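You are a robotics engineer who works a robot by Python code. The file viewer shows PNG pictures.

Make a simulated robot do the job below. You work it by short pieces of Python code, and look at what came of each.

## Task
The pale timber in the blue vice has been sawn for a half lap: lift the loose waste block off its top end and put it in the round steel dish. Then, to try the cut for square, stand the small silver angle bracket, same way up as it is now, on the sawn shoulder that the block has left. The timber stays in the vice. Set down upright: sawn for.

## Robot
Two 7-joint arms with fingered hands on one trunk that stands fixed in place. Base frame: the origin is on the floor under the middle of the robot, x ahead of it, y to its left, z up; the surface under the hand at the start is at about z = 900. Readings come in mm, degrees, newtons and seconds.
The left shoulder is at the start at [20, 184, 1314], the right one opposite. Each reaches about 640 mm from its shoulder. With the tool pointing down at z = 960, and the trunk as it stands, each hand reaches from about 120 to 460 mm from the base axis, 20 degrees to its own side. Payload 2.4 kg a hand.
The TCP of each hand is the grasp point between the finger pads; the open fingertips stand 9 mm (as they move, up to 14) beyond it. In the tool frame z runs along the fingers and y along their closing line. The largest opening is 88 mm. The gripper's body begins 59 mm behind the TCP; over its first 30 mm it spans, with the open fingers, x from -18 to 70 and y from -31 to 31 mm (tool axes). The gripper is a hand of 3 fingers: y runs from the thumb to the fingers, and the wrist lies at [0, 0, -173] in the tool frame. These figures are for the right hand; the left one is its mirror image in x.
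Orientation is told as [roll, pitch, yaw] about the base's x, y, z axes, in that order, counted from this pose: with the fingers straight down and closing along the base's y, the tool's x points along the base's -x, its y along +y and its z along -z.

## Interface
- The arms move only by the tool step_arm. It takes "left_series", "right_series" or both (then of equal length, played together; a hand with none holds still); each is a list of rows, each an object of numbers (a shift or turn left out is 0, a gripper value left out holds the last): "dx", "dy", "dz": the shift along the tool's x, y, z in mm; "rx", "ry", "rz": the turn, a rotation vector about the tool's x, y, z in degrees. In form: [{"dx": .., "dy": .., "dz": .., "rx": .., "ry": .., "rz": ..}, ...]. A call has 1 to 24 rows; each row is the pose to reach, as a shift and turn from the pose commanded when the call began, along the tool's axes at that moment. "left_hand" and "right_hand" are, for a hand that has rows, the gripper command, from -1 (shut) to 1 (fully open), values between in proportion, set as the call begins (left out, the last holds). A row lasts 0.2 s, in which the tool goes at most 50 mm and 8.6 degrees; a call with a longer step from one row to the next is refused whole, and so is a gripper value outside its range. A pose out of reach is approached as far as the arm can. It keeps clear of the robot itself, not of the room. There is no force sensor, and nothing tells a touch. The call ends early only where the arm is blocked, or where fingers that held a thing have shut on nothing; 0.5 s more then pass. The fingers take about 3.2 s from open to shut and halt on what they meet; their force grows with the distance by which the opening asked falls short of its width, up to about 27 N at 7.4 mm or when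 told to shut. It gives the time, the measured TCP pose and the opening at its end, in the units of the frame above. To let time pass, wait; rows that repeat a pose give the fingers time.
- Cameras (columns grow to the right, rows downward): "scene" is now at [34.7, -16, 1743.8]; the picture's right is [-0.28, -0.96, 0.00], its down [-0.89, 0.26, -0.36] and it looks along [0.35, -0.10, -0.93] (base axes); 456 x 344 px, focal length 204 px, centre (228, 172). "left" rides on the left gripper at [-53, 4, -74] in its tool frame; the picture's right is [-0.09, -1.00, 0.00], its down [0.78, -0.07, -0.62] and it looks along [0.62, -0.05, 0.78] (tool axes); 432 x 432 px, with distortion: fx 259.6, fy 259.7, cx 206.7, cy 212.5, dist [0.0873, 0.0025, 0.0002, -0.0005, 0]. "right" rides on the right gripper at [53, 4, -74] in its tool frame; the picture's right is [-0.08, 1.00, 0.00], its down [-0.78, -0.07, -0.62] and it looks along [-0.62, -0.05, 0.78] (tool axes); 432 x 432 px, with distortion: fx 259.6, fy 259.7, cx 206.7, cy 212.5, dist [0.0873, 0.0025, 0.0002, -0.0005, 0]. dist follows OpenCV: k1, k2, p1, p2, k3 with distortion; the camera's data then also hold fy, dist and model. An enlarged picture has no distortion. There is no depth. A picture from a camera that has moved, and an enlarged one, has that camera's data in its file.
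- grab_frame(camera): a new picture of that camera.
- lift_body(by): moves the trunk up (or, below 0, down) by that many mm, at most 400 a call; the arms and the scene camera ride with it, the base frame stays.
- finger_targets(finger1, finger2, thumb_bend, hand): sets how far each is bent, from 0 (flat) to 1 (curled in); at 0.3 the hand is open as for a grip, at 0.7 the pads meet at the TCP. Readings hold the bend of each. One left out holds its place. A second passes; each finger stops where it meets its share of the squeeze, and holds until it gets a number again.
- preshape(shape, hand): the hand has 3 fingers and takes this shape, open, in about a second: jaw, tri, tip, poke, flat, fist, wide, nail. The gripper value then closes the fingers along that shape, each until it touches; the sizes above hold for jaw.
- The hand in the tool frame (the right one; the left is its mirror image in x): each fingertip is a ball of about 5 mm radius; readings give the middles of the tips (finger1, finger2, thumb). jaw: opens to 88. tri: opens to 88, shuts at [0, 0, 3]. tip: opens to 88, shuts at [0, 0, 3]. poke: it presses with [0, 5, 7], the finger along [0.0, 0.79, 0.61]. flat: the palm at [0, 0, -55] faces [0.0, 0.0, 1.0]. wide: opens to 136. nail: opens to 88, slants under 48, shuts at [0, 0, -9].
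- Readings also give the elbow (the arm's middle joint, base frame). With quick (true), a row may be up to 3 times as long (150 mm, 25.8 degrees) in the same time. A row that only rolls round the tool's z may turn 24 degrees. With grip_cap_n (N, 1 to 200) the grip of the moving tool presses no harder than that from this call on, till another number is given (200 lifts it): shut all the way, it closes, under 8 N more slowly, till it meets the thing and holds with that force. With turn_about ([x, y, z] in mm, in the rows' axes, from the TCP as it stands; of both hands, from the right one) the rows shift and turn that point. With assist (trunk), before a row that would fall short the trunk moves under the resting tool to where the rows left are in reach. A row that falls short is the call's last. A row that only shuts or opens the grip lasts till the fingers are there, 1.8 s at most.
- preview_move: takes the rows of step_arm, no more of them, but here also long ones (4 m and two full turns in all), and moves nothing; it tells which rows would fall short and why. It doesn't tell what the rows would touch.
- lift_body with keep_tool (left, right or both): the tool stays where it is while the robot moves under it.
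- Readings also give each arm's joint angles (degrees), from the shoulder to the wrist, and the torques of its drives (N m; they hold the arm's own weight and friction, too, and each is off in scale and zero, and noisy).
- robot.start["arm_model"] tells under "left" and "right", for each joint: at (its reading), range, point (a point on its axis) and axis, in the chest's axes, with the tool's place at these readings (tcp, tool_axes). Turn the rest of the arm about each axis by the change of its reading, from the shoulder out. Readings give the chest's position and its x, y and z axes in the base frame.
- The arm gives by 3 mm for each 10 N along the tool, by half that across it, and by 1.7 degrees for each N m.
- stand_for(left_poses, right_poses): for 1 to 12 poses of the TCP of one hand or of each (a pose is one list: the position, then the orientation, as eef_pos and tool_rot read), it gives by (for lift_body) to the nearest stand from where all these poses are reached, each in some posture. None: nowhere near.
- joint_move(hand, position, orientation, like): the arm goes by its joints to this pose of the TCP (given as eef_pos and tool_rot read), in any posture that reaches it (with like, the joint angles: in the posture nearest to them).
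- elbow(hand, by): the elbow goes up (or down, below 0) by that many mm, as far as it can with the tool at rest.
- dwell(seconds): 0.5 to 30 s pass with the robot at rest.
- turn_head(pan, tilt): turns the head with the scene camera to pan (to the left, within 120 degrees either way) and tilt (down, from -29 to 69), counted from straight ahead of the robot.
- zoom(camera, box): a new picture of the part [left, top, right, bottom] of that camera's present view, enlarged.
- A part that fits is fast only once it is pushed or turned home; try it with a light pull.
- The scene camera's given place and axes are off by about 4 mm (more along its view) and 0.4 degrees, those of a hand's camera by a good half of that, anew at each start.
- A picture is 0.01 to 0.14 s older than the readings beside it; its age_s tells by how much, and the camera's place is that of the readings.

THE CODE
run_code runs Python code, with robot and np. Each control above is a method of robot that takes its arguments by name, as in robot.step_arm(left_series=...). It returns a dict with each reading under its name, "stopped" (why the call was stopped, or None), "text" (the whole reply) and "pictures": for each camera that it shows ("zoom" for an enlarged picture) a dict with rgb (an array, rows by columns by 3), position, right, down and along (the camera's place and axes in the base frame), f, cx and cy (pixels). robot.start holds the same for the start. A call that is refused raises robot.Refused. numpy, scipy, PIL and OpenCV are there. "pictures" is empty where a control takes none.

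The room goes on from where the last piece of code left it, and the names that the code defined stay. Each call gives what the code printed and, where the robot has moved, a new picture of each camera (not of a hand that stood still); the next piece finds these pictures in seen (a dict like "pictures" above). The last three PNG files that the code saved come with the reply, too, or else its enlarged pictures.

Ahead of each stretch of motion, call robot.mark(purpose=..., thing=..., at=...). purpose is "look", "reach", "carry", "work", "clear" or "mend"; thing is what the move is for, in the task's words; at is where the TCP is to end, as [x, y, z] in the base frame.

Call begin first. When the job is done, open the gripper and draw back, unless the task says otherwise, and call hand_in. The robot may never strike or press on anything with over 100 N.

Request:
begin()

```text
The code runs in /workdir/runs/start0.
clock: 0.0
left_eef_pos: [324.7, -23.5, 1291.1]
left_tool_rot: [0.0, -0.1, 0.0]
left_width: 88.1
left_shape: jaw
left_bend: [0.3, 0.3, 0.3]
left_fingertips: [[-7.7, 48.8, 3.1], [7.8, 48.2, 2.6], [0.2, -49.7, 3.2]]
left_joint angles: [123.7, 3.4, 79.2, 74.3, 124.6, 91.8, -21.9]
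left_joint torques: [8.98, 1.2, 2.04, -1.61, -0.02, -0.16, 0.07]
left_elbow: [223.0, 172.9, 1441.3]
right_eef_pos: [287.9, -336.6, 1351.1]
right_tool_rot: [0.0, 0.0, 0.1]
right_width: 87.9
right_shape: jaw
right_bend: [0.3, 0.3, 0.3]
right_fingertips: [[7.5, 48.5, 3.9], [-8.0, 48.9, 4.0], [0.8, -50.1, 3.1]]
right_joint angles: [141.6, -14.8, -71.3, 85.9, -139.2, 92.5, 26.4]
right_joint torques: [4.67, -0.47, -1.49, -1.99, 0.0, 0.07, 0.08]
right_elbow: [174.2, -148.2, 1494.2]
trunk travel left (down, up): [-527.0, 303.0]
chest position: [0.3, 0.8, 1313.0]
chest axes: [[1.0, 0.0002, -0.0003], [-0.0002, 1.0, 0.0001], [0.0003, -0.0001, 1.0]]
head pan, tilt: [-16.3, 68.7]
at 0 s; pictures: scene, right, left
```

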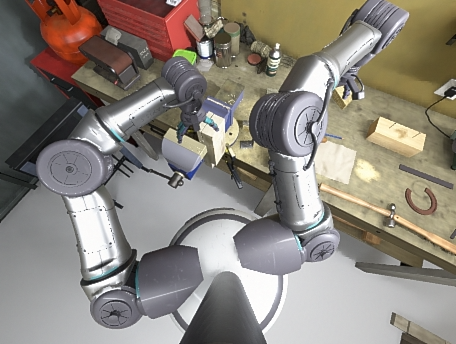

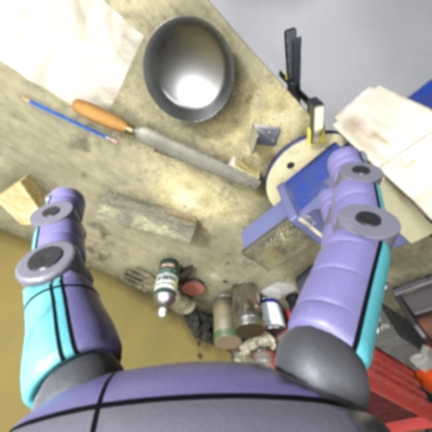

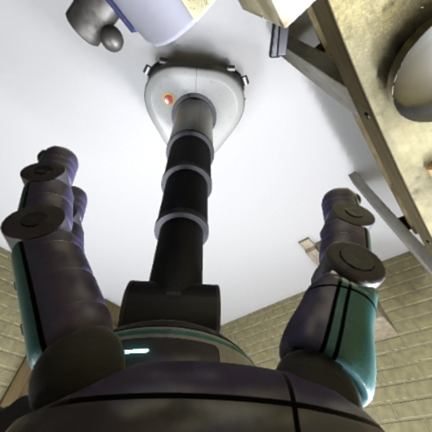

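```python
import json
from PIL import Image
print(robot.start.keys())
for k,p in robot.start['pictures'].items():
    print(k,{a:(np.round(b,4).tolist() if a not in('rgb','model') else None) for a,b in p.items()})
print(json.dumps(robot.start['arm_model']))
z1=robot.zoom(camera='scene',box=[160,80,280,190])
z2=robot.zoom(camera='right',box=[220,60,432,272])
z3=robot.zoom(camera='right',box=[230,100,302,172])
print(z1['text'])
```

```text
dict_keys(['stopped', 'text', 'clock', 'left_eef_pos', 'left_tool_rot', 'left_width', 'left_shape', 'left_bend', 'left_fingertips', 'left_joint angles', 'left_joint torques', 'left_elbow', 'right_eef_pos', 'right_tool_rot', 'right_width', 'right_shape', 'right_bend', 'right_fingertips', 'right_joint angles', 'right_joint torques', 'right_elbow', 'trunk travel left (down, up)', 'chest position', 'chest axes', 'head pan, tilt', 'pictures', 'arm_model'])
scene {'position': [34.7, -16.0, 1743.8], 'right': [-0.2803, -0.9599, 0.0], 'down': [-0.8947, 0.2612, -0.3624], 'along': [0.3478, -0.1016, -0.932], 'f': 204.3, 'cx': 228.0, 'cy': 172.0, 'age_s': 0.122, 'rgb': None}
right {'position': [235.3, -332.1, 1424.1], 'right': [0.084, 0.9965, -0.0002], 'down': [0.7819, -0.0659, 0.62], 'along': [0.6178, -0.0522, -0.7847], 'f': 259.6, 'cx': 206.7, 'cy': 212.5, 'fy': 259.7, 'dist': [0.0873, 0.0025, 0.0002, -0.0005, 0.0], 'model': None, 'age_s': 0.122, 'rgb': None}
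left {'position': [376.7, -19.7, 1365.0], 'right': [0.0841, -0.9965, 0.0005], 'down': [-0.7808, -0.0656, 0.6213], 'along': [-0.6191, -0.0526, -0.7836], 'f': 259.6, 'cx': 206.7, 'cy': 212.5, 'fy': 259.7, 'dist': [0.0873, 0.0025, 0.0002, -0.0005, 0.0], 'model': None, 'age_s': 0.115, 'rgb': None}
{"left": {"at": [123.72, 3.42, 79.17, 74.29, 124.55, 91.77, -21.86], "range": [[-66.0, 170.0], [-23.0, 147.0], [-147.0, 147.0], [2.0, 144.0], [-164.0, 164.0], [-115.0, 115.0], [-172.0, 172.0]], "point": [[19.6, 123.3, 0.2], [19.6, 184.4, 0.2], [79.2, 188.7, 40.0], [222.2, 173.0, 129.6], [268.4, 115.9, 146.6], [324.3, -23.3, 151.3], [324.3, -23.3, 96.3]], "axis": [[0.0, -1.0, 0.0001], [-0.5553, 0.0, 0.8317], [-0.8302, -0.0598, -0.5543], [0.5361, 0.1876, -0.8231], [-0.3723, 0.9276, -0.031], [0.9281, 0.3725, 0.0003], [-0.0003, 0.0001, 1.0]], "slides": [false, false, false, false, false, false, false], "tcp": [324.3, -23.4, -21.8], "tool_axes": [[-1.0, -0.0002, -0.0003], [-0.0002, 1.0, -0.0001], [0.0003, -0.0001, -1.0]]}, "right": {"at": [141.57, -14.77, -71.26, 85.86, -139.25, 92.5, 26.41], "range": [[-66.0, 170.0], [-23.0, 147.0], [-147.0, 147.0], [2.0, 144.0], [-164.0, 164.0], [-115.0, 115.0], [-172.0, 172.0]], "point": [[19.6, -123.1, 0.2], [19.6, -184.2, 0.2], [62.8, -165.9, 54.6], [173.9, -147.2, 181.2], [220.2, -202.1, 204.1], [286.9, -336.5, 210.8], [286.9, -336.5, 155.8]], "axis": [[0.0, -1.0, 0.0001], [0.7835, 0.0, -0.6214], [0.6009, 0.2549, 0.7576], [0.6911, 0.3106, -0.6526], [0.444, -0.8949, 0.0442], [0.8958, 0.4444, -0.0006], [-0.0003, -0.0008, -1.0]], "slides": [false, false, false, false, false, false, false], "tcp": [286.8, -336.6, 37.7], "tool_axes": [[-1.0, 0.0004, 0.0003], [0.0004, 1.0, -0.0008], [-0.0003, -0.0008, -1.0]]}}
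3.13 times; it has an f, cx and cy of its own
at 0 s; pictures: 002_zoom.png, 003_zoom.png, 004_zoom.png
```

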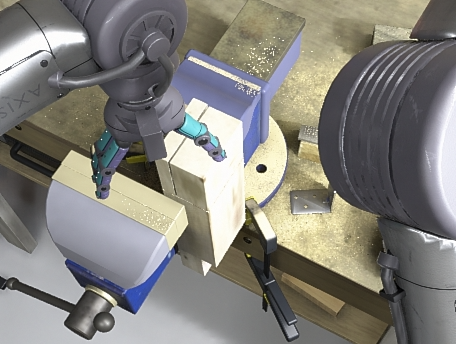

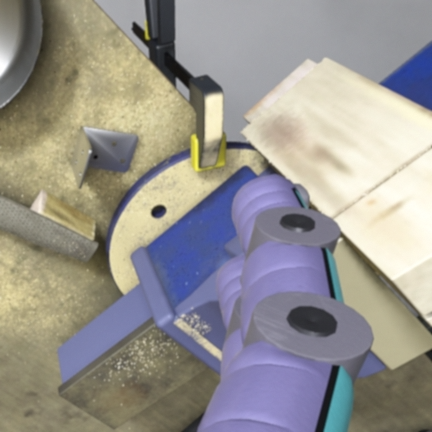

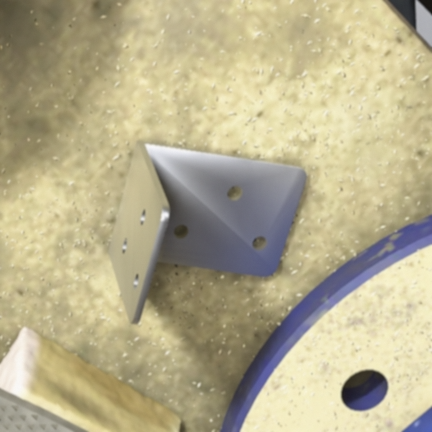

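```python
import cv2
def save(p,name,s=2):
    im=Image.fromarray(p['rgb'] if isinstance(p,dict) else p)
    im=im.resize((im.width*s,im.height*s),Image.BICUBIC); im.save(name)
def Z(cam,box):
    return robot.zoom(camera=cam,box=box)['pictures']['zoom']
sA=Z('scene',[180,100,256,157])
sB=Z('scene',[212,110,272,155])
rA=Z('right',[312,70,432,190])
save(sA,'a.png');save(sB,'b.png');save(rA,'c.png')
for p in (sA,sB,rA): print({a:b for a,b in p.items() if a!='rgb'},p['rgb'].shape)
```

```text
{'position': array([  34.7,  -16. , 1743.8]), 'right': array([-0.2803, -0.9599,  0.    ]), 'down': array([-0.8947,  0.2612, -0.3624]), 'along': array([ 0.3478, -0.1016, -0.932 ]), 'f': 1225.9, 'cx': 288.0, 'cy': 433.0, 'age_s': 0.122} (344, 456, 3)
{'position': array([  34.7,  -16. , 1743.8]), 'right': array([-0.2803, -0.9599,  0.    ]), 'down': array([-0.8947,  0.2612, -0.3624]), 'along': array([ 0.3478, -0.1016, -0.932 ]), 'f': 1552.8, 'cx': 121.6, 'cy': 472.2, 'age_s': 0.122} (344, 456, 3)
{'position': array([ 235.3, -332.1, 1424.1]), 'right': array([ 8.400e-02,  9.965e-01, -2.000e-04]), 'down': array([ 0.7819, -0.0659,  0.62  ]), 'along': array([ 0.6178, -0.0522, -0.7847]), 'f': 966.3, 'cx': -365.3, 'cy': 511.0, 'age_s': 0.122} (432, 432, 3)
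at 0 s; pictures: a.png, b.png, c.png
```

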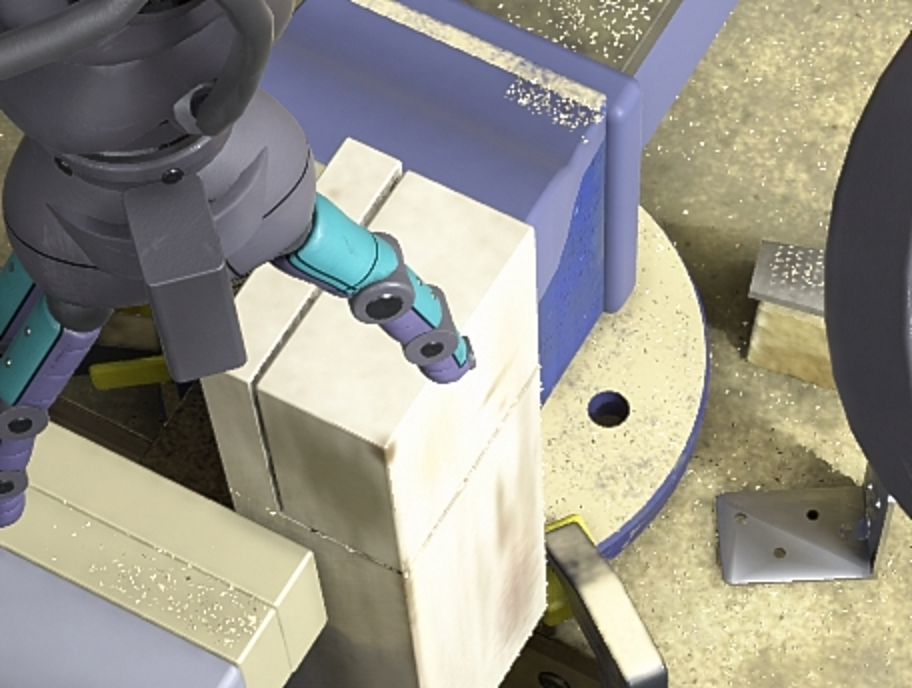

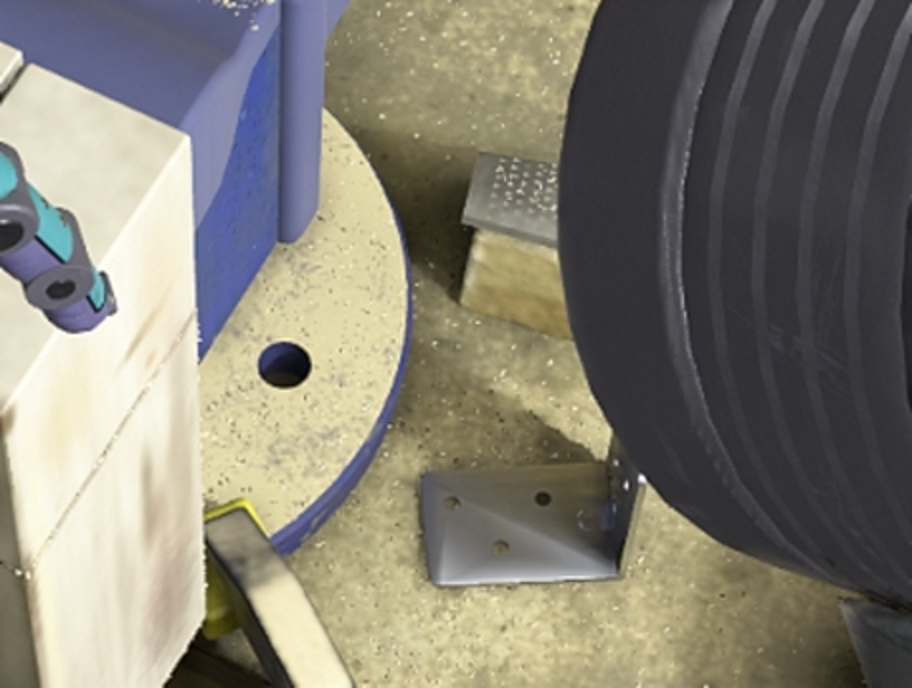

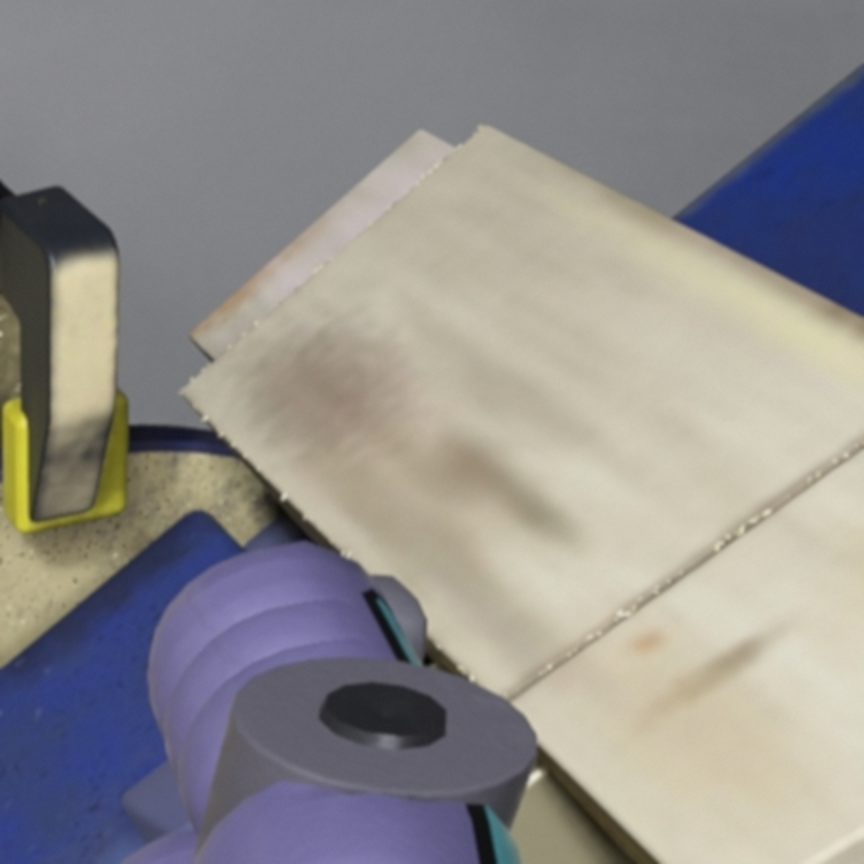

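```python
rB=Z('right',[332,130,432,230])
rC=Z('right',[130,5,250,125])
lA=Z('left',[210,0,330,120])
save(rB,'a.png');save(rC,'b.png');save(lA,'c.png')
```

```text
at 0 s; pictures: a.png, b.png, c.png
```

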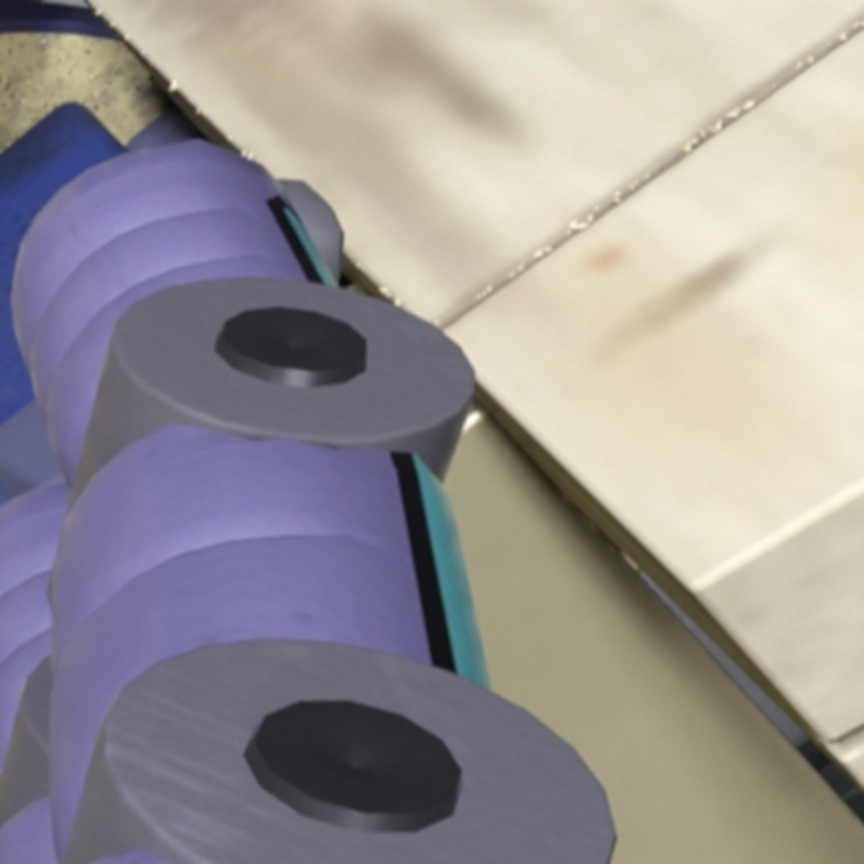

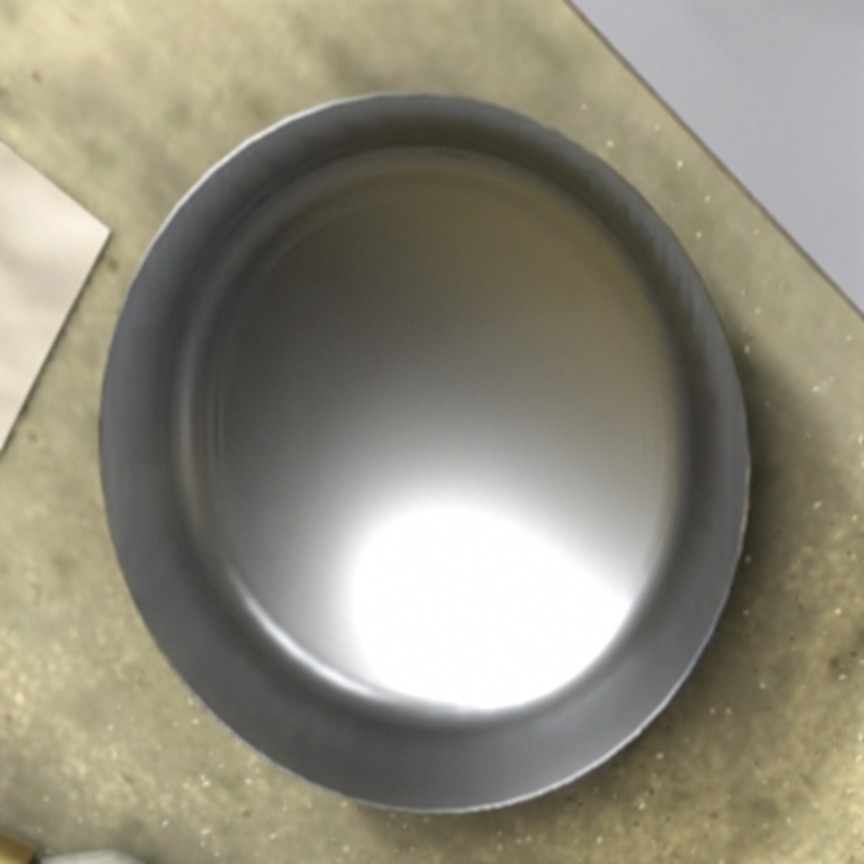

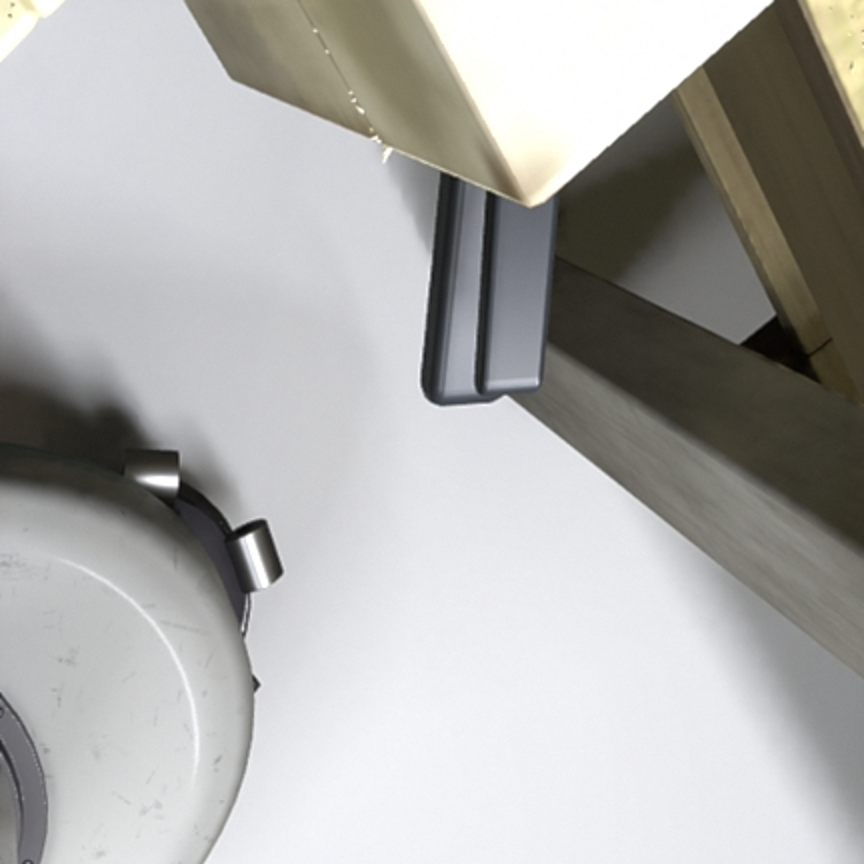

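```python
def ray(p,u,v,s=2):
    u=(u+0.5)/s-0.5; v=(v+0.5)/s-0.5
    if 'dist' in p and p.get('dist') is not None:
        K=np.array([[p['f'],0,p['cx']],[0,p['fy'],p['cy']],[0,0,1]])
        x,y=cv2.undistortPoints(np.array([[[u,v]]],float),K,np.array(p['dist']))[0,0]
    else:
        x=(u-p['cx'])/p['f']; y=(v-p['cy'])/p['f']
    d=np.array(p['along'])+x*np.array(p['right'])+y*np.array(p['down'])
    return np.array(p['position'],float),d/np.linalg.norm(d)
def tri(*rs):
    A=np.zeros((3,3));b=np.zeros(3)
    for o,d in rs:
        M=np.eye(3)-np.outer(d,d);A+=M;b+=M@o
    x=np.linalg.solve(A,b)
    return x,[round(float(np.linalg.norm(np.cross(x-o,d))),1) for o,d in rs]
def atz(r,z):
    o,d=r; return o+d*(z-o[2])/d[2]
def proj(p,X,s=2):
    q=np.array(X,float)-np.array(p['position']); z=q@np.array(p['along'])
    x=q@np.array(p['right'])/z;y=q@np.array(p['down'])/z
    if p.get('dist') is not None:
        k1,k2,p1,p2,k3=p['dist'];r2=x*x+y*y;k=1+k1*r2+k2*r2*r2
        x,y=x*k+2*p1*x*y+p2*(r2+2*x*x),y*k+p1*(r2+2*y*y)+2*p2*x*y
    u=p['f']*x+p['cx'];v=p.get('fy',p['f'])*y+p['cy']
    return np.array([(u+.5)*s-.5,(v+.5)*s-.5])
np.set_printoptions(precision=1,suppress=True)
print('A',tri(ray(sA,388,447),ray(lA,533,205)))
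print('Ash',tri(ray(sA,407,573),ray(lA,385,148)))
print('B',tri(ray(sA,534,229),ray(rB,695,590)))
print('C',tri(ray(sA,409,171),ray(rB,832,740)))
print('Bsh',tri(ray(sA,539,362),ray(rB,438,328)))
rK=z3['pictures']['zoom']
# bracket holes
print('h1',tri(ray(sB,452,503),ray(rK,259,242,1)))
print('h2',tri(ray(sB,501,547),ray(rK,234,192,1)))
print('h3',tri(ray(sB,543,498),ray(rK,181,231,1)))
print('c_near',tri(ray(sB,620,578),ray(rK,145,144,1)))
print('vicehole',tri(ray(sB,285,364),ray(rK,365,390,1)))
```

```text
A (array([ 367.4,  -62.4, 1190. ]), [0.3, 0.3])
Ash (array([ 367.2,  -62.9, 1120.9]), [0.3, 0.3])
B (array([ 430.3, -119.4, 1176.1]), [0.8, 0.8])
C (array([ 458.1,  -91.1, 1176.5]), [1.0, 1.0])
Bsh (array([ 429.3, -120. , 1109.1]), [1.9, 1.9])
h1 (array([ 471.9, -211.5,  896.9]), [1.6, 1.6])
h2 (array([ 452.9, -221.3,  897. ]), [1.6, 1.6])
h3 (array([ 465.4, -239. ,  897.4]), [1.6, 1.6])
c_near (array([ 432.5, -252.6,  898.5]), [1.0, 1.0])
vicehole (array([ 524.7, -172.9,  912.8]), [1.5, 1.5])
at 0 s; pictures: none, as the robot has not moved
```

```python
from scipy.spatial.transform import Rotation as Rot
from scipy.optimize import least_squares
R0=np.diag([-1.,1,-1])
def Rt(rpy): return Rot.from_euler('xyz',rpy,degrees=True).as_matrix()@R0
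S=robot.start
for t in S['left_fingertips']:
    X=np.array(S['left_eef_pos'])+Rt(S['left_tool_rot'])@np.array(t); print(X,proj(sA,X))
for z in (1176,1183,1190):
    P=[atz(ray(sA,*q),z) for q in [(388,447),(534,229),(409,171),(256,385),(402,163),(349,138),(248,380)]]
    print(z,[p[:2] for p in P],[round(np.linalg.norm(P[i]-P[(i+1)%4]),1) for i in range(4)],np.linalg.norm(P[4]-P[5]))
for z in (900,930,940):
    P=np.array([atz(ray(rC,*q),z)[:2] for q in [(410,92),(100,420),(440,812),(750,480),(200,180),(640,735),(620,175),(200,695)]])
    f=least_squares(lambda c:np.linalg.norm(P-c[:2],axis=1)-c[2],[340,-370,80]);print(z,f.x,f.fun)
for q in [(145,144),(306,168),(274,278),(160,264)]:
    print(atz(ray(rK,*q,1),902))
for q in [(620,578),(432,586),(420,474),(605,462)]:
    print(atz(ray(sB,*q),902))
sC=Z('scene',[165,105,241,162]); save(sC,'a.png')
lB=Z('left',[332,20,432,130]); save(lB,'b.png')
rK2=Z('right',[240,112,290,162]); save(rK2,'c.png')
```

```text
[ 332.4   25.3 1288. ] [  0.7 443.7]
[ 316.9   24.7 1288.5] [ 17.6 503. ]
[ 324.5  -73.2 1287.9] [455.1 363.6]
1176 [array([375.7, -63.3]), array([ 431.4, -119.6]), array([459.8, -91.4]), array([404.2, -34.1]), array([462.9, -90.2]), array([475.3, -78.1]), array([406.3, -32.4])] [np.float64(79.2), np.float64(40.0), np.float64(79.8), np.float64(40.8)] 17.326934841955307
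1183 [array([371.5, -62.7]), array([ 426.5, -118.3]), array([454.5, -90.5]), array([399.6, -33.9]), array([457.6, -89.3]), array([469.9, -77.3]), array([401.7, -32.2])] [np.float64(78.2), np.float64(39.5), np.float64(78.9), np.float64(40.3)] 17.113323457852218
1190 [array([367.3, -62.1]), array([ 421.6, -117.1]), array([449.3, -89.5]), array([395.1, -33.6]), array([452.4, -88.4]), array([464.4, -76.6]), array([397.1, -32. ])] [np.float64(77.3), np.float64(39.0), np.float64(77.9), np.float64(39.8)] 16.89971207374928
900 [ 334.6 -371.6   80.7] [-0.1  0.4  0.1 -0.1  0.4  0.6 -0.5 -0.9]
930 [ 329.  -369.3   76. ] [-0.1  0.4  0.  -0.1  0.4  0.6 -0.4 -0.8]
940 [ 327.1 -368.6   74.5] [-0.1  0.4  0.  -0.1  0.4  0.6 -0.4 -0.8]
[ 430.1 -253.4  902. ]
[ 442.8 -199.1  902. ]
[ 481.8 -206.8  902. ]
[ 473.1 -247.   902. ]
[ 431.9 -251.5  902. ]
[ 445.3 -195.7  902. ]
[ 483.5 -203.8  902. ]
[ 471.4 -260.1  902. ]
at 0 s; pictures: a.png, b.png, c.png
```

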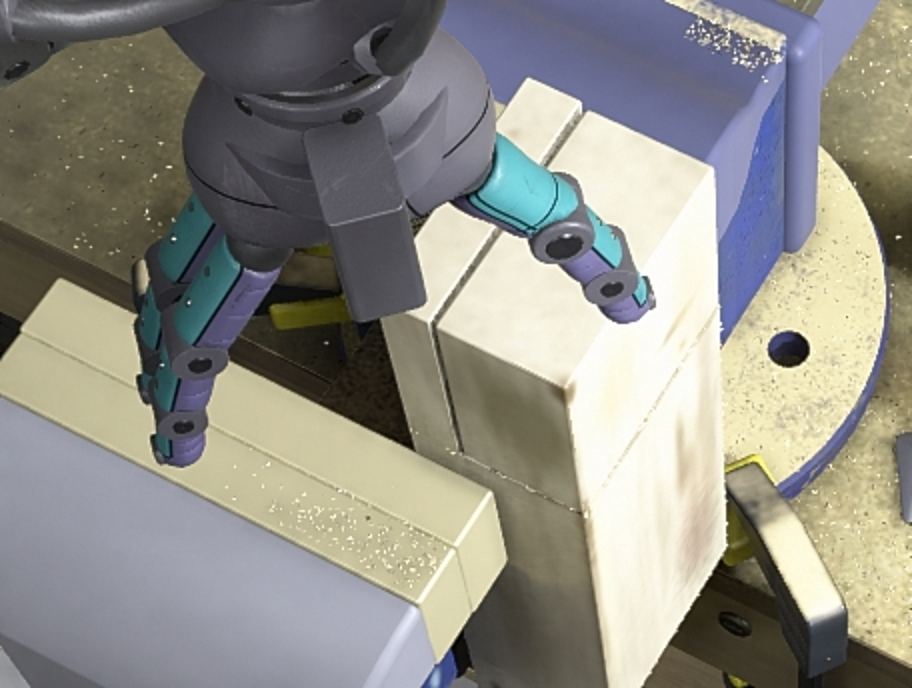

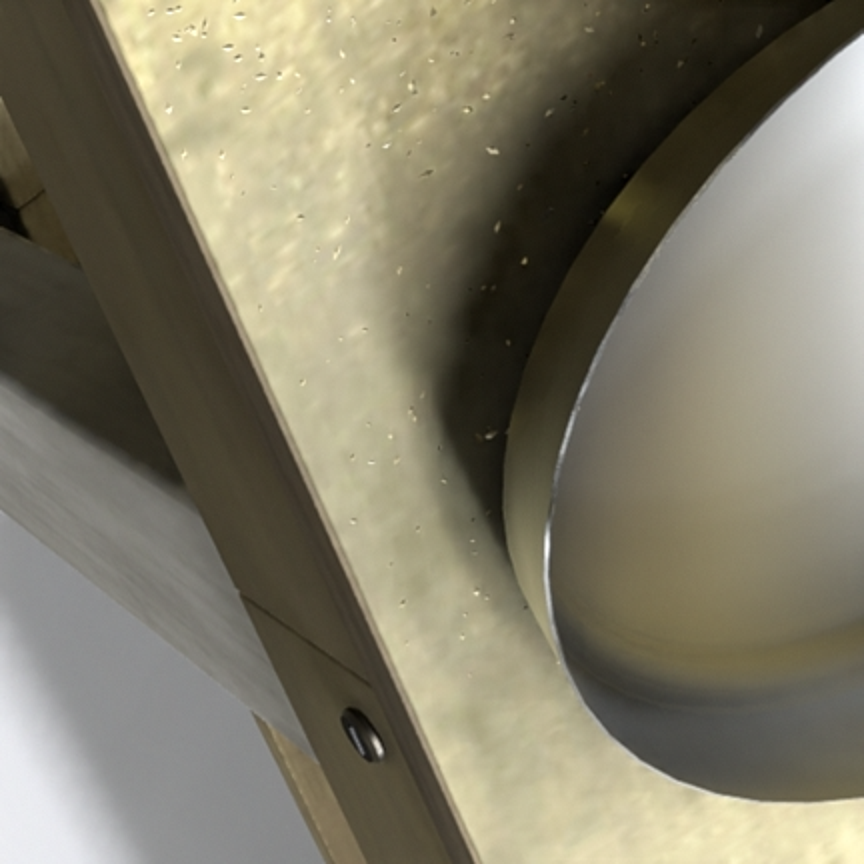

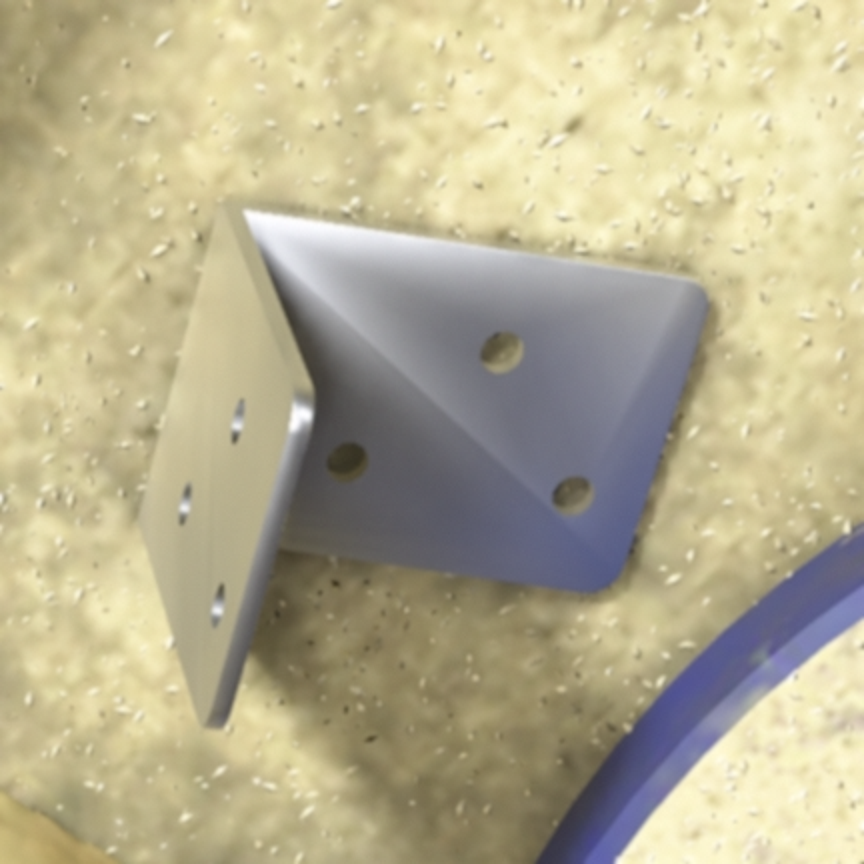

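```python
def adj(p,d):
    q=dict(p);R=Rot.from_rotvec(np.radians(d[3:6])).as_matrix()
    q['position']=np.array(p['position'])+d[:3]
    for k in('right','down','along'):q[k]=R@np.array(p[k])
    return q
def boxpt(b,l,w,h):
    # b: Ax,Ay,ztop,ang,L,W,H
    a=np.radians(b[3]);u=np.array([np.cos(a),np.sin(a),0]);v=np.array([-np.sin(a),np.cos(a),0])
    return np.array([b[0],b[1],b[2]])+u*l*b[4]+v*w*b[5]-np.array([0,0,h*b[6]])
def brpt(k,l,w,h):
    # k: x,y (outer heel, near side), z, ang of base leg, L, W, H
    a=np.radians(k[3]);u=np.array([np.cos(a),np.sin(a),0]);v=np.array([np.sin(a),-np.cos(a),0])
    return np.array(k[:3])+u*l+v*w+np.array([0,0,h])
rimR=[(410,92),(100,420),(440,812),(750,480),(200,180),(640,735),(620,175),(200,695)]
rimL=[(850,42),(700,190),(610,335),(560,460),(547,570),(570,685),(650,768),(780,801)]
def res(x):
    ds,dr,dl=x[:6],x[6:12],x[12:18];b=x[18:25];k=x[25:32];D=x[32:36];H=x[36:42].reshape(3,2)
    r=[]
    def add(p,d,X,uv,sig=2.5): r.extend((proj(adj(p,d),X)-np.array(uv))/sig)
    for lwh,uv in [((0,0,0),(388,449)),((1,0,0),(535,229)),((1,1,0),(409,170)),((0,1,0),(255,385)),((0,0,1),(407,573)),((1,0,1),(540,362)),((0,1,1),(281,512))]: add(sA,ds,boxpt(b,*lwh),uv)
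    for lwh,uv in [((0,0,0),(533,207)),((0,0,1),(385,146))]: add(lA,dl,boxpt(b,*lwh),uv,4)
    for lwh,uv in [((1,0,0),(693,592)),((1,1,0),(832,742)),((1,0,1),(436,329))]: add(rB,dr,boxpt(b,*lwh),uv,4)
    for h,a,c in zip(H,[(452,503),(501,547),(543,498)],[(573,495),(502,352),(347,462)]):
        X=[h[0],h[1],k[2]+2.5];add(sB,ds,X,a);add(rK2,dr,X,c)
    add(rK2,dr,brpt(k,0,0,0),(222,204),4);add(rK2,dr,brpt(k,0,k[5],0),(138,525),5)
    add(rK2,dr,brpt(k,k[4],0,2.5),(714,281),4);add(rK2,dr,brpt(k,k[4],k[5],2.5),(614,598),4)
    add(rK2,dr,brpt(k,1.25,0,k[6]),(307,397),4);add(rK2,dr,brpt(k,1.25,k[5],k[6]),(214,735),4)
    add(sB,ds,brpt(k,k[4],0,0),(431,587),4);add(sB,ds,brpt(k,0,0,0),(622,579),4)
    for uv in rimR: r.append((np.linalg.norm(atz(ray(adj(rC,dr),*uv),D[2])[:2]-D[:2])-D[3])/.6)
    for uv in rimL: r.append((np.linalg.norm(atz(ray(adj(lB,dl),*uv),D[2])[:2]-D[:2])-D[3])/.6)
    add(sA,ds,[324.5,-73.2,1287.9],(449,365),5)
    r.extend(ds/np.array([3,3,4,.3,.3,.3]));r.extend(dr/np.array([2,2,2,.2,.2,.2]));r.extend(dl/np.array([2,2,2,.2,.2,.2]))
    r.append((k[2]-900)/4)
    return np.array(r)
x0=np.r_[np.zeros(18),371,-63,1183,-45,78,40,68,430,-255,900,77,57,40,55,329,-369,935,75,472,-211,453,-221,465,-239]
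f=least_squares(res,x0);x=f.x;sd=np.sqrt(np.diag(np.linalg.inv(f.jac.T@f.jac)))
np.set_printoptions(precision=2)
print(x[:18].reshape(3,6));print('box',x[18:25],sd[18:25]);print('br',x[25:32],sd[25:32]);print('dish',x[32:36],sd[32:36]);print(f.fun)
b=x[18:25];k=x[25:32];D=x[32:36];x1=x.copy()
print(boxpt(b,.5,.5,0))
```

```text
[[ 0.12 -1.04 -0.03 -0.07  0.12 -0.03]
 [-0.35  0.97  1.21  0.07 -0.03 -0.07]
 [ 3.31  0.79  0.13 -0.13 -0.03  0.12]]
box [ 370.44  -64.62 1180.45  -45.18   79.91   40.94   67.73] [1.24 1.05 1.78 0.4  0.7  0.54 0.8 ]
br [ 429.72 -254.56  901.71   76.99   58.98   39.69   57.03] [1.82 1.61 3.27 0.4  0.56 0.48 1.13]
dish [ 326.87 -367.1   941.48   74.42] [1.49 1.95 3.17 0.54]
[ 0.2   0.66  0.58 -0.33 -0.66 -0.75  0.4   0.34 -0.87 -0.35 -0.2   1.04
  1.14 -0.05 -0.43 -0.67  0.44  0.7   0.49 -1.07  0.08  0.79 -0.45  0.85
 -0.08 -0.14 -0.02 -0.06 -0.2  -0.18 -0.06 -0.09  0.03  0.22 -0.    0.08
 -0.21  0.01  0.41 -0.06  0.23  0.26 -0.35 -0.16 -0.07 -0.22  0.09  0.19
 -0.21  0.26  0.28 -0.18 -0.11  0.75  0.24 -0.13  0.73  1.05 -0.74 -1.21
 -0.63  0.29 -0.58  0.22  0.04  0.86  0.09 -0.86 -0.57 -0.81  0.04 -0.35
 -0.01 -0.24  0.4  -0.09 -0.17  0.49  0.6   0.33 -0.17 -0.37  1.65  0.4
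  0.06 -0.63 -0.13  0.58  0.43]
[ 413.12  -78.53 1180.45]
at 0 s; pictures: none, as the robot has not moved
```

```python
pr=S['pictures']['right'];Rr=Rt(S['right_tool_rot']);Pr=np.array(S['right_eef_pos'])
for uv,xx in [((362,172),16),((367,219),17),((50,212),8),((44,263),9)]:
    o,d=ray(pr,*uv,1);o=Rr.T@(o-Pr);d=Rr.T@d;print(o+d*(xx-o[0])/d[0])
poses=[[413,-78.5,1230,0,0,45],[413,-78.5,1166,0,0,45],[327,-367,958,0,0,20],[449,-258,942,0,0,-13],[427,-94,1152,0,0,45]]
print(robot.stand_for(right_poses=poses)['text'])
for p in poses: print(p,robot.stand_for(right_poses=[p])['text'])
st=dict(S)
def pose(h): return np.array(st[h+'_eef_pos'],float),Rt(st[h+'_tool_rot'])
def rows_for(h,Ps,Rs,base=None):
    P,R=base if base is not None else pose(h);out=[]
    for p,r in zip(Ps,Rs):
        d=R.T@(np.array(p)-P);w=np.degrees(Rot.from_matrix(R.T@r).as_rotvec())
        out.append(dict(zip(('dx','dy','dz','rx','ry','rz'),map(float,np.r_[d,w]))))
    return out
from scipy.special import comb
def path(h,ctrl,rpy,n,base=None,rspan=(0,1)):
    # Bezier through control points, eased by arc length
    P,R=base if base is not None else pose(h)
    C=np.array([P]+[np.array(c,float) for c in ctrl]);m=len(C)-1
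    t=np.linspace(0,1,400);B=sum(comb(m,i)*((t**i)*(1-t)**(m-i))[:,None]*C[i] for i in range(m+1))
    L=np.r_[0,np.cumsum(np.linalg.norm(np.diff(B,axis=0),axis=1))]+1e-9*np.arange(400)
    u=np.arange(1,n+1)/n;e=u*u*(3-2*u)
    Ps=np.array([np.interp(e*L[-1],L,B[:,i]) for i in range(3)]).T
    w=Rot.from_matrix(Rt(rpy)@R.T).as_rotvec()
    er=np.clip((e-rspan[0])/(rspan[1]-rspan[0]),0,1)
    Rs=[Rot.from_rotvec(w*a).as_matrix()@R for a in er]
    return rows_for(h,Ps,Rs,(P,R)),Ps
rl,_=path('left',[[270,210,1310]],[0,0,0],12)
rr,Ps=path('right',[[380,-230,1330],[405,-87,1290],[408,-84,1240]],[0,0,45],14)
print(Ps)
print(robot.preview_move(left_series=rl)['text'])
print(robot.preview_move(left_series=path('left',[[270,210,1310]],[0,0,0],14)[0],right_series=rr)['text'])
```

```text
[ 16.    40.25 -14.46]
[ 17.    32.63 -33.17]
[  8.   -45.55 -11.09]
[  9.   -36.3  -32.12]
by: None
[413, -78.5, 1230, 0, 0, 45] by: 100.0
[413, -78.5, 1166, 0, 0, 45] by: 0.0
[327, -367, 958, 0, 0, 20] by: -100.0
[449, -258, 942, 0, 0, -13] by: -200.0
[427, -94, 1152, 0, 0, 45] by: 0.0
[[ 290.84 -333.16 1350.41]
 [ 298.86 -323.36 1348.42]
 [ 310.57 -307.89 1345.13]
 [ 324.53 -287.45 1340.52]
 [ 339.38 -262.92 1334.54]
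 [ 354.   -235.37 1327.18]
 [ 367.55 -206.11 1318.44]
 [ 379.46 -176.58 1308.32]
 [ 389.38 -148.36 1296.85]
 [ 397.16 -123.17 1284.1 ]
 [ 402.74 -102.95 1270.23]
 [ 406.16  -89.81 1256.08]
 [ 407.67  -84.65 1244.51]
 [ 408.    -84.   1240.  ]]
every row is in reach
left fingertips at the last pose, as now bent (base frame): [[278.0, 259.0, 1308.0], [262.0, 259.0, 1308.0], [270.0, 160.0, 1308.0]]
every row is in reach
left fingertips at the last pose, as now bent (base frame): [[278.0, 259.0, 1308.0], [262.0, 259.0, 1308.0], [270.0, 160.0, 1308.0]]
right fingertips at the last pose, as now bent (base frame): [[367.0, -55.0, 1236.0], [379.0, -44.0, 1236.0], [443.0, -120.0, 1237.0]]
at 0 s; pictures: scene
```

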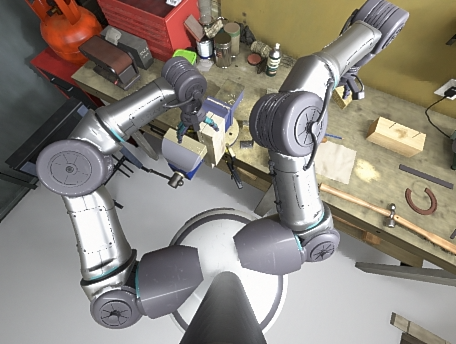

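```python
pl=S['pictures']['left'];Rl=Rt(S['left_tool_rot']);Pl=np.array(S['left_eef_pos'])
lT=Z('left',[300,175,400,295]);save(lT,'a.png')
def intool(r,P,R,xx):
    o,d=r;o=R.T@(o-P);d=R.T@d;return o+d*(xx-o[0])/d[0]
for c in (7,8,9,10):
    print(c,[ (intool(ray(pl,*a,1),Pl,Rl,-c),intool(ray(adj(sC,x1[:6]),*s_),Pl,Rl,c)) for a,s_ in [((352,212),(611,288)),((358,262),(564,242))]])
for c in (14,15,16):
    print(c,[ (intool(ray(pl,*a,1),Pl,Rl,-c),intool(ray(adj(sC,x1[:6]),*s_),Pl,Rl,c)) for a,s_ in [((41,172),(183,427)),((32,220),(201,364))]])
im=cv2.resize(pr['rgb'],None,fx=2,fy=2,interpolation=cv2.INTER_CUBIC)
for t in S['right_fingertips']:
    X=Pr+Rr@np.array(t);u=proj(pr,X);cv2.circle(im,tuple(int(a) for a in u),3,(255,0,0),-1)
save(im,'b.png',1)
```

```text
7 [(array([ -7.  , -43.17, -12.1 ]), array([  7.  , -45.41, -13.73])), (array([ -7.  , -35.75, -31.82]), array([  7.  , -36.75, -34.06]))]
8 [(array([ -8.  , -42.13, -13.47]), array([  8.  , -45.23, -15.28])), (array([ -8.  , -34.87, -32.75]), array([  8.  , -36.59, -35.55]))]
9 [(array([ -9.  , -41.09, -14.84]), array([  9.  , -45.04, -16.84])), (array([ -9.  , -34.  , -33.68]), array([  9.  , -36.44, -37.03]))]
10 [(array([-10.  , -40.05, -16.21]), array([ 10.  , -44.86, -18.4 ])), (array([-10.  , -33.12, -34.61]), array([ 10.  , -36.29, -38.52]))]
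14 [(array([-14.  ,  43.04, -13.57]), array([ 14.  ,  47.16, -12.82])), (array([-14.  ,  36.18, -31.91]), array([ 14.  ,  39.02, -33.5 ]))]
15 [(array([-15.  ,  42.01, -15.15]), array([ 15.  ,  47.01, -14.42])), (array([-15.  ,  35.33, -33.01]), array([ 15.  ,  38.9 , -35.02]))]
16 [(array([-16.  ,  40.98, -16.73]), array([ 16.  ,  46.86, -16.02])), (array([-16.  ,  34.48, -34.11]), array([ 16.  ,  38.78, -36.55]))]
at 0 s; pictures: a.png, b.png
```

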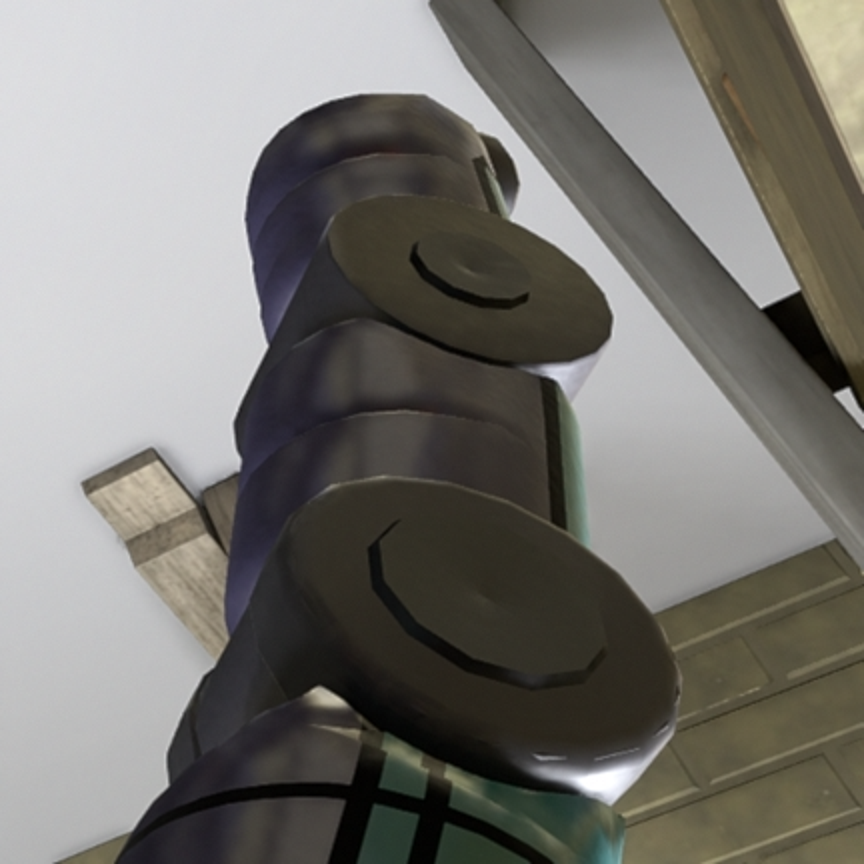

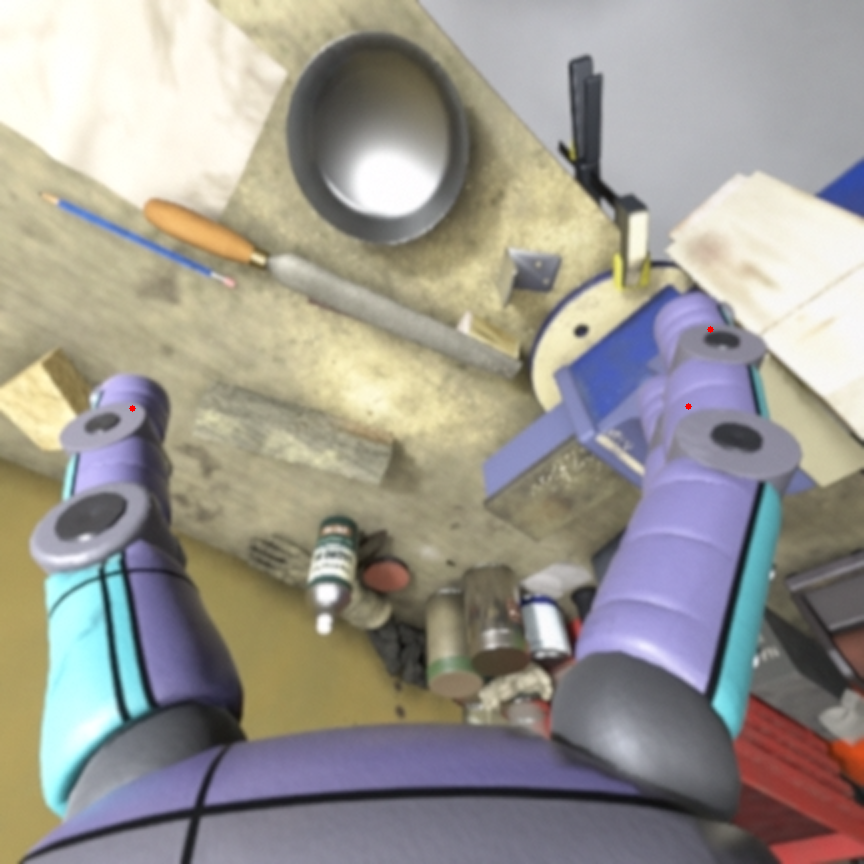

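```python
def upd(r):
    global st
    for a,v in r.items():
        if a!='pictures': st[a]=v
    print('t',r.get('clock'),'stopped',r.get('stopped'),'R',st['right_eef_pos'],st['right_tool_rot'],'w',st['right_width'],st['right_bend'],st['right_fingertips'],'chest',st['chest position'])
    return r
robot.mark(purpose='reach',thing='waste block',at=[413,-78.5,1171])
upd(robot.preshape(shape='wide',hand='right'))
rl,_=path('left',[[270,210,1300]],[0,0,0],14)
rr,Ps=path('right',[[380,-230,1330],[411,-81,1300],[413,-78.5,1228]],[0,0,45],14)
r=upd(robot.step_arm(left_series=rl,right_series=rr,right_hand=0.65))
print(r['text'])
```

```text
t 0.9 stopped None R [287.8, -336.7, 1351.1] [0.0, 0.0, 0.1] w 135.5 [0.0, 0.0, 0.0] [[8.0, 71.9, -12.5], [-7.9, 71.4, -12.2], [0.3, -71.9, -14.3]] chest [0.3, 0.8, 1313.0]
t 4.2 stopped None R [410.8, -79.2, 1228.1] [-0.1, 0.1, 44.6] w 111.8 [0.13, 0.13, 0.02] [[8.0, 61.1, -4.5], [-7.1, 60.8, -3.6], [0.0, -61.9, -5.2]] chest [0.3, -0.4, 1314.3]
clock: 4.2
left_eef_pos: [271.7, 210.2, 1299.5]
left_tool_rot: [0.0, -0.1, 0.0]
left_width: 88.1
left_shape: jaw
left_bend: [0.3, 0.3, 0.3]
left_fingertips: [[-7.7, 48.8, 3.1], [7.8, 48.2, 2.6], [0.2, -49.7, 3.2]]
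left_joint angles: [133.5, 57.8, 76.1, 112.9, 120.2, 102.6, -34.3]
left_joint torques: [5.74, -3.27, 1.65, -1.42, -0.01, -0.14, 0.06]
left_elbow: [133.6, 371.4, 1413.5]
right_eef_pos: [410.8, -79.2, 1228.1]
right_tool_rot: [-0.1, 0.1, 44.6]
right_width: 111.8
right_shape: wide
right_bend: [0.13, 0.13, 0.02]
right_fingertips: [[8.0, 61.1, -4.5], [-7.1, 60.8, -3.6], [0.0, -61.9, -5.2]]
right_joint angles: [134.9, -23.9, -10.7, 66.2, -154.3, 70.9, 45.9]
right_joint torques: [6.45, 1.8, -0.8, -2.04, 0.04, 0.04, 0.07]
right_elbow: [195.2, -91.8, 1451.4]
left joints allow a turn about the tool's z of: [140.0, -220.0]
right joints allow a turn about the tool's z of: [120.0, -220.0]
trunk travel left (down, up): [-527.0, 303.0]
chest position: [0.3, -0.4, 1314.3]
chest axes: [[1.0, 0.0, -0.0003], [0.0, 1.0, -0.0001], [0.0003, 0.0001, 1.0]]
head pan, tilt: [-16.3, 68.7]
at 4 s; pictures: scene, right, left
```

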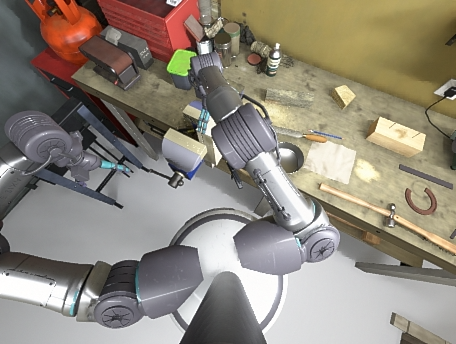

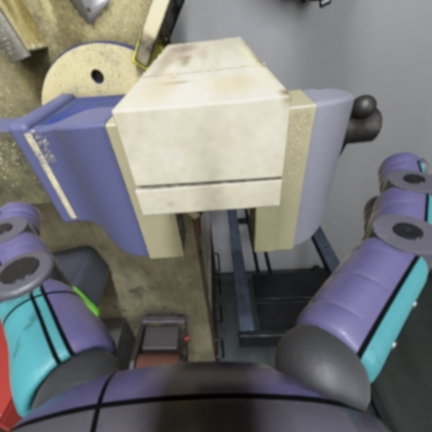

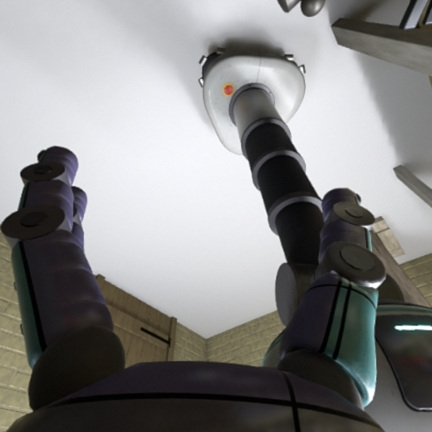

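```python
r2=Z('right',[95,20,305,230])
def overlay(p,pts,name,s=2):
    im=cv2.resize(p['rgb'],None,fx=s,fy=s,interpolation=cv2.INTER_CUBIC)
    for X in pts:
        u=proj(p,X,s);cv2.circle(im,tuple(int(round(a)) for a in u),2,(255,0,0),-1);print(np.array(X),u)
    save(im,name,1)
overlay(r2,[boxpt(b,*q) for q in [(0,0,0),(1,0,0),(1,1,0),(0,1,0),(0,0,1),(1,0,1)]],'a.png')
s2=Z('scene',[232,120,312,180]);save(s2,'b.png')
print(r2['position'],s2['position'])
```

```text
[ 370.44  -64.62 1180.45] [818.29 296.01]
[ 426.76 -121.3  1180.45] [ 79.28 365.35]
[ 455.8   -92.44 1180.45] [173.51 678.71]
[ 399.48  -35.76 1180.45] [782.05 632.34]
[ 370.44  -64.62 1112.72] [705.41 178.55]
[ 426.76 -121.3  1112.72] [197.75 229.64]
[ 370.8 -113.1 1302. ] [  34.7  -15.7 1744.4]
at 4 s; pictures: a.png, b.png
```

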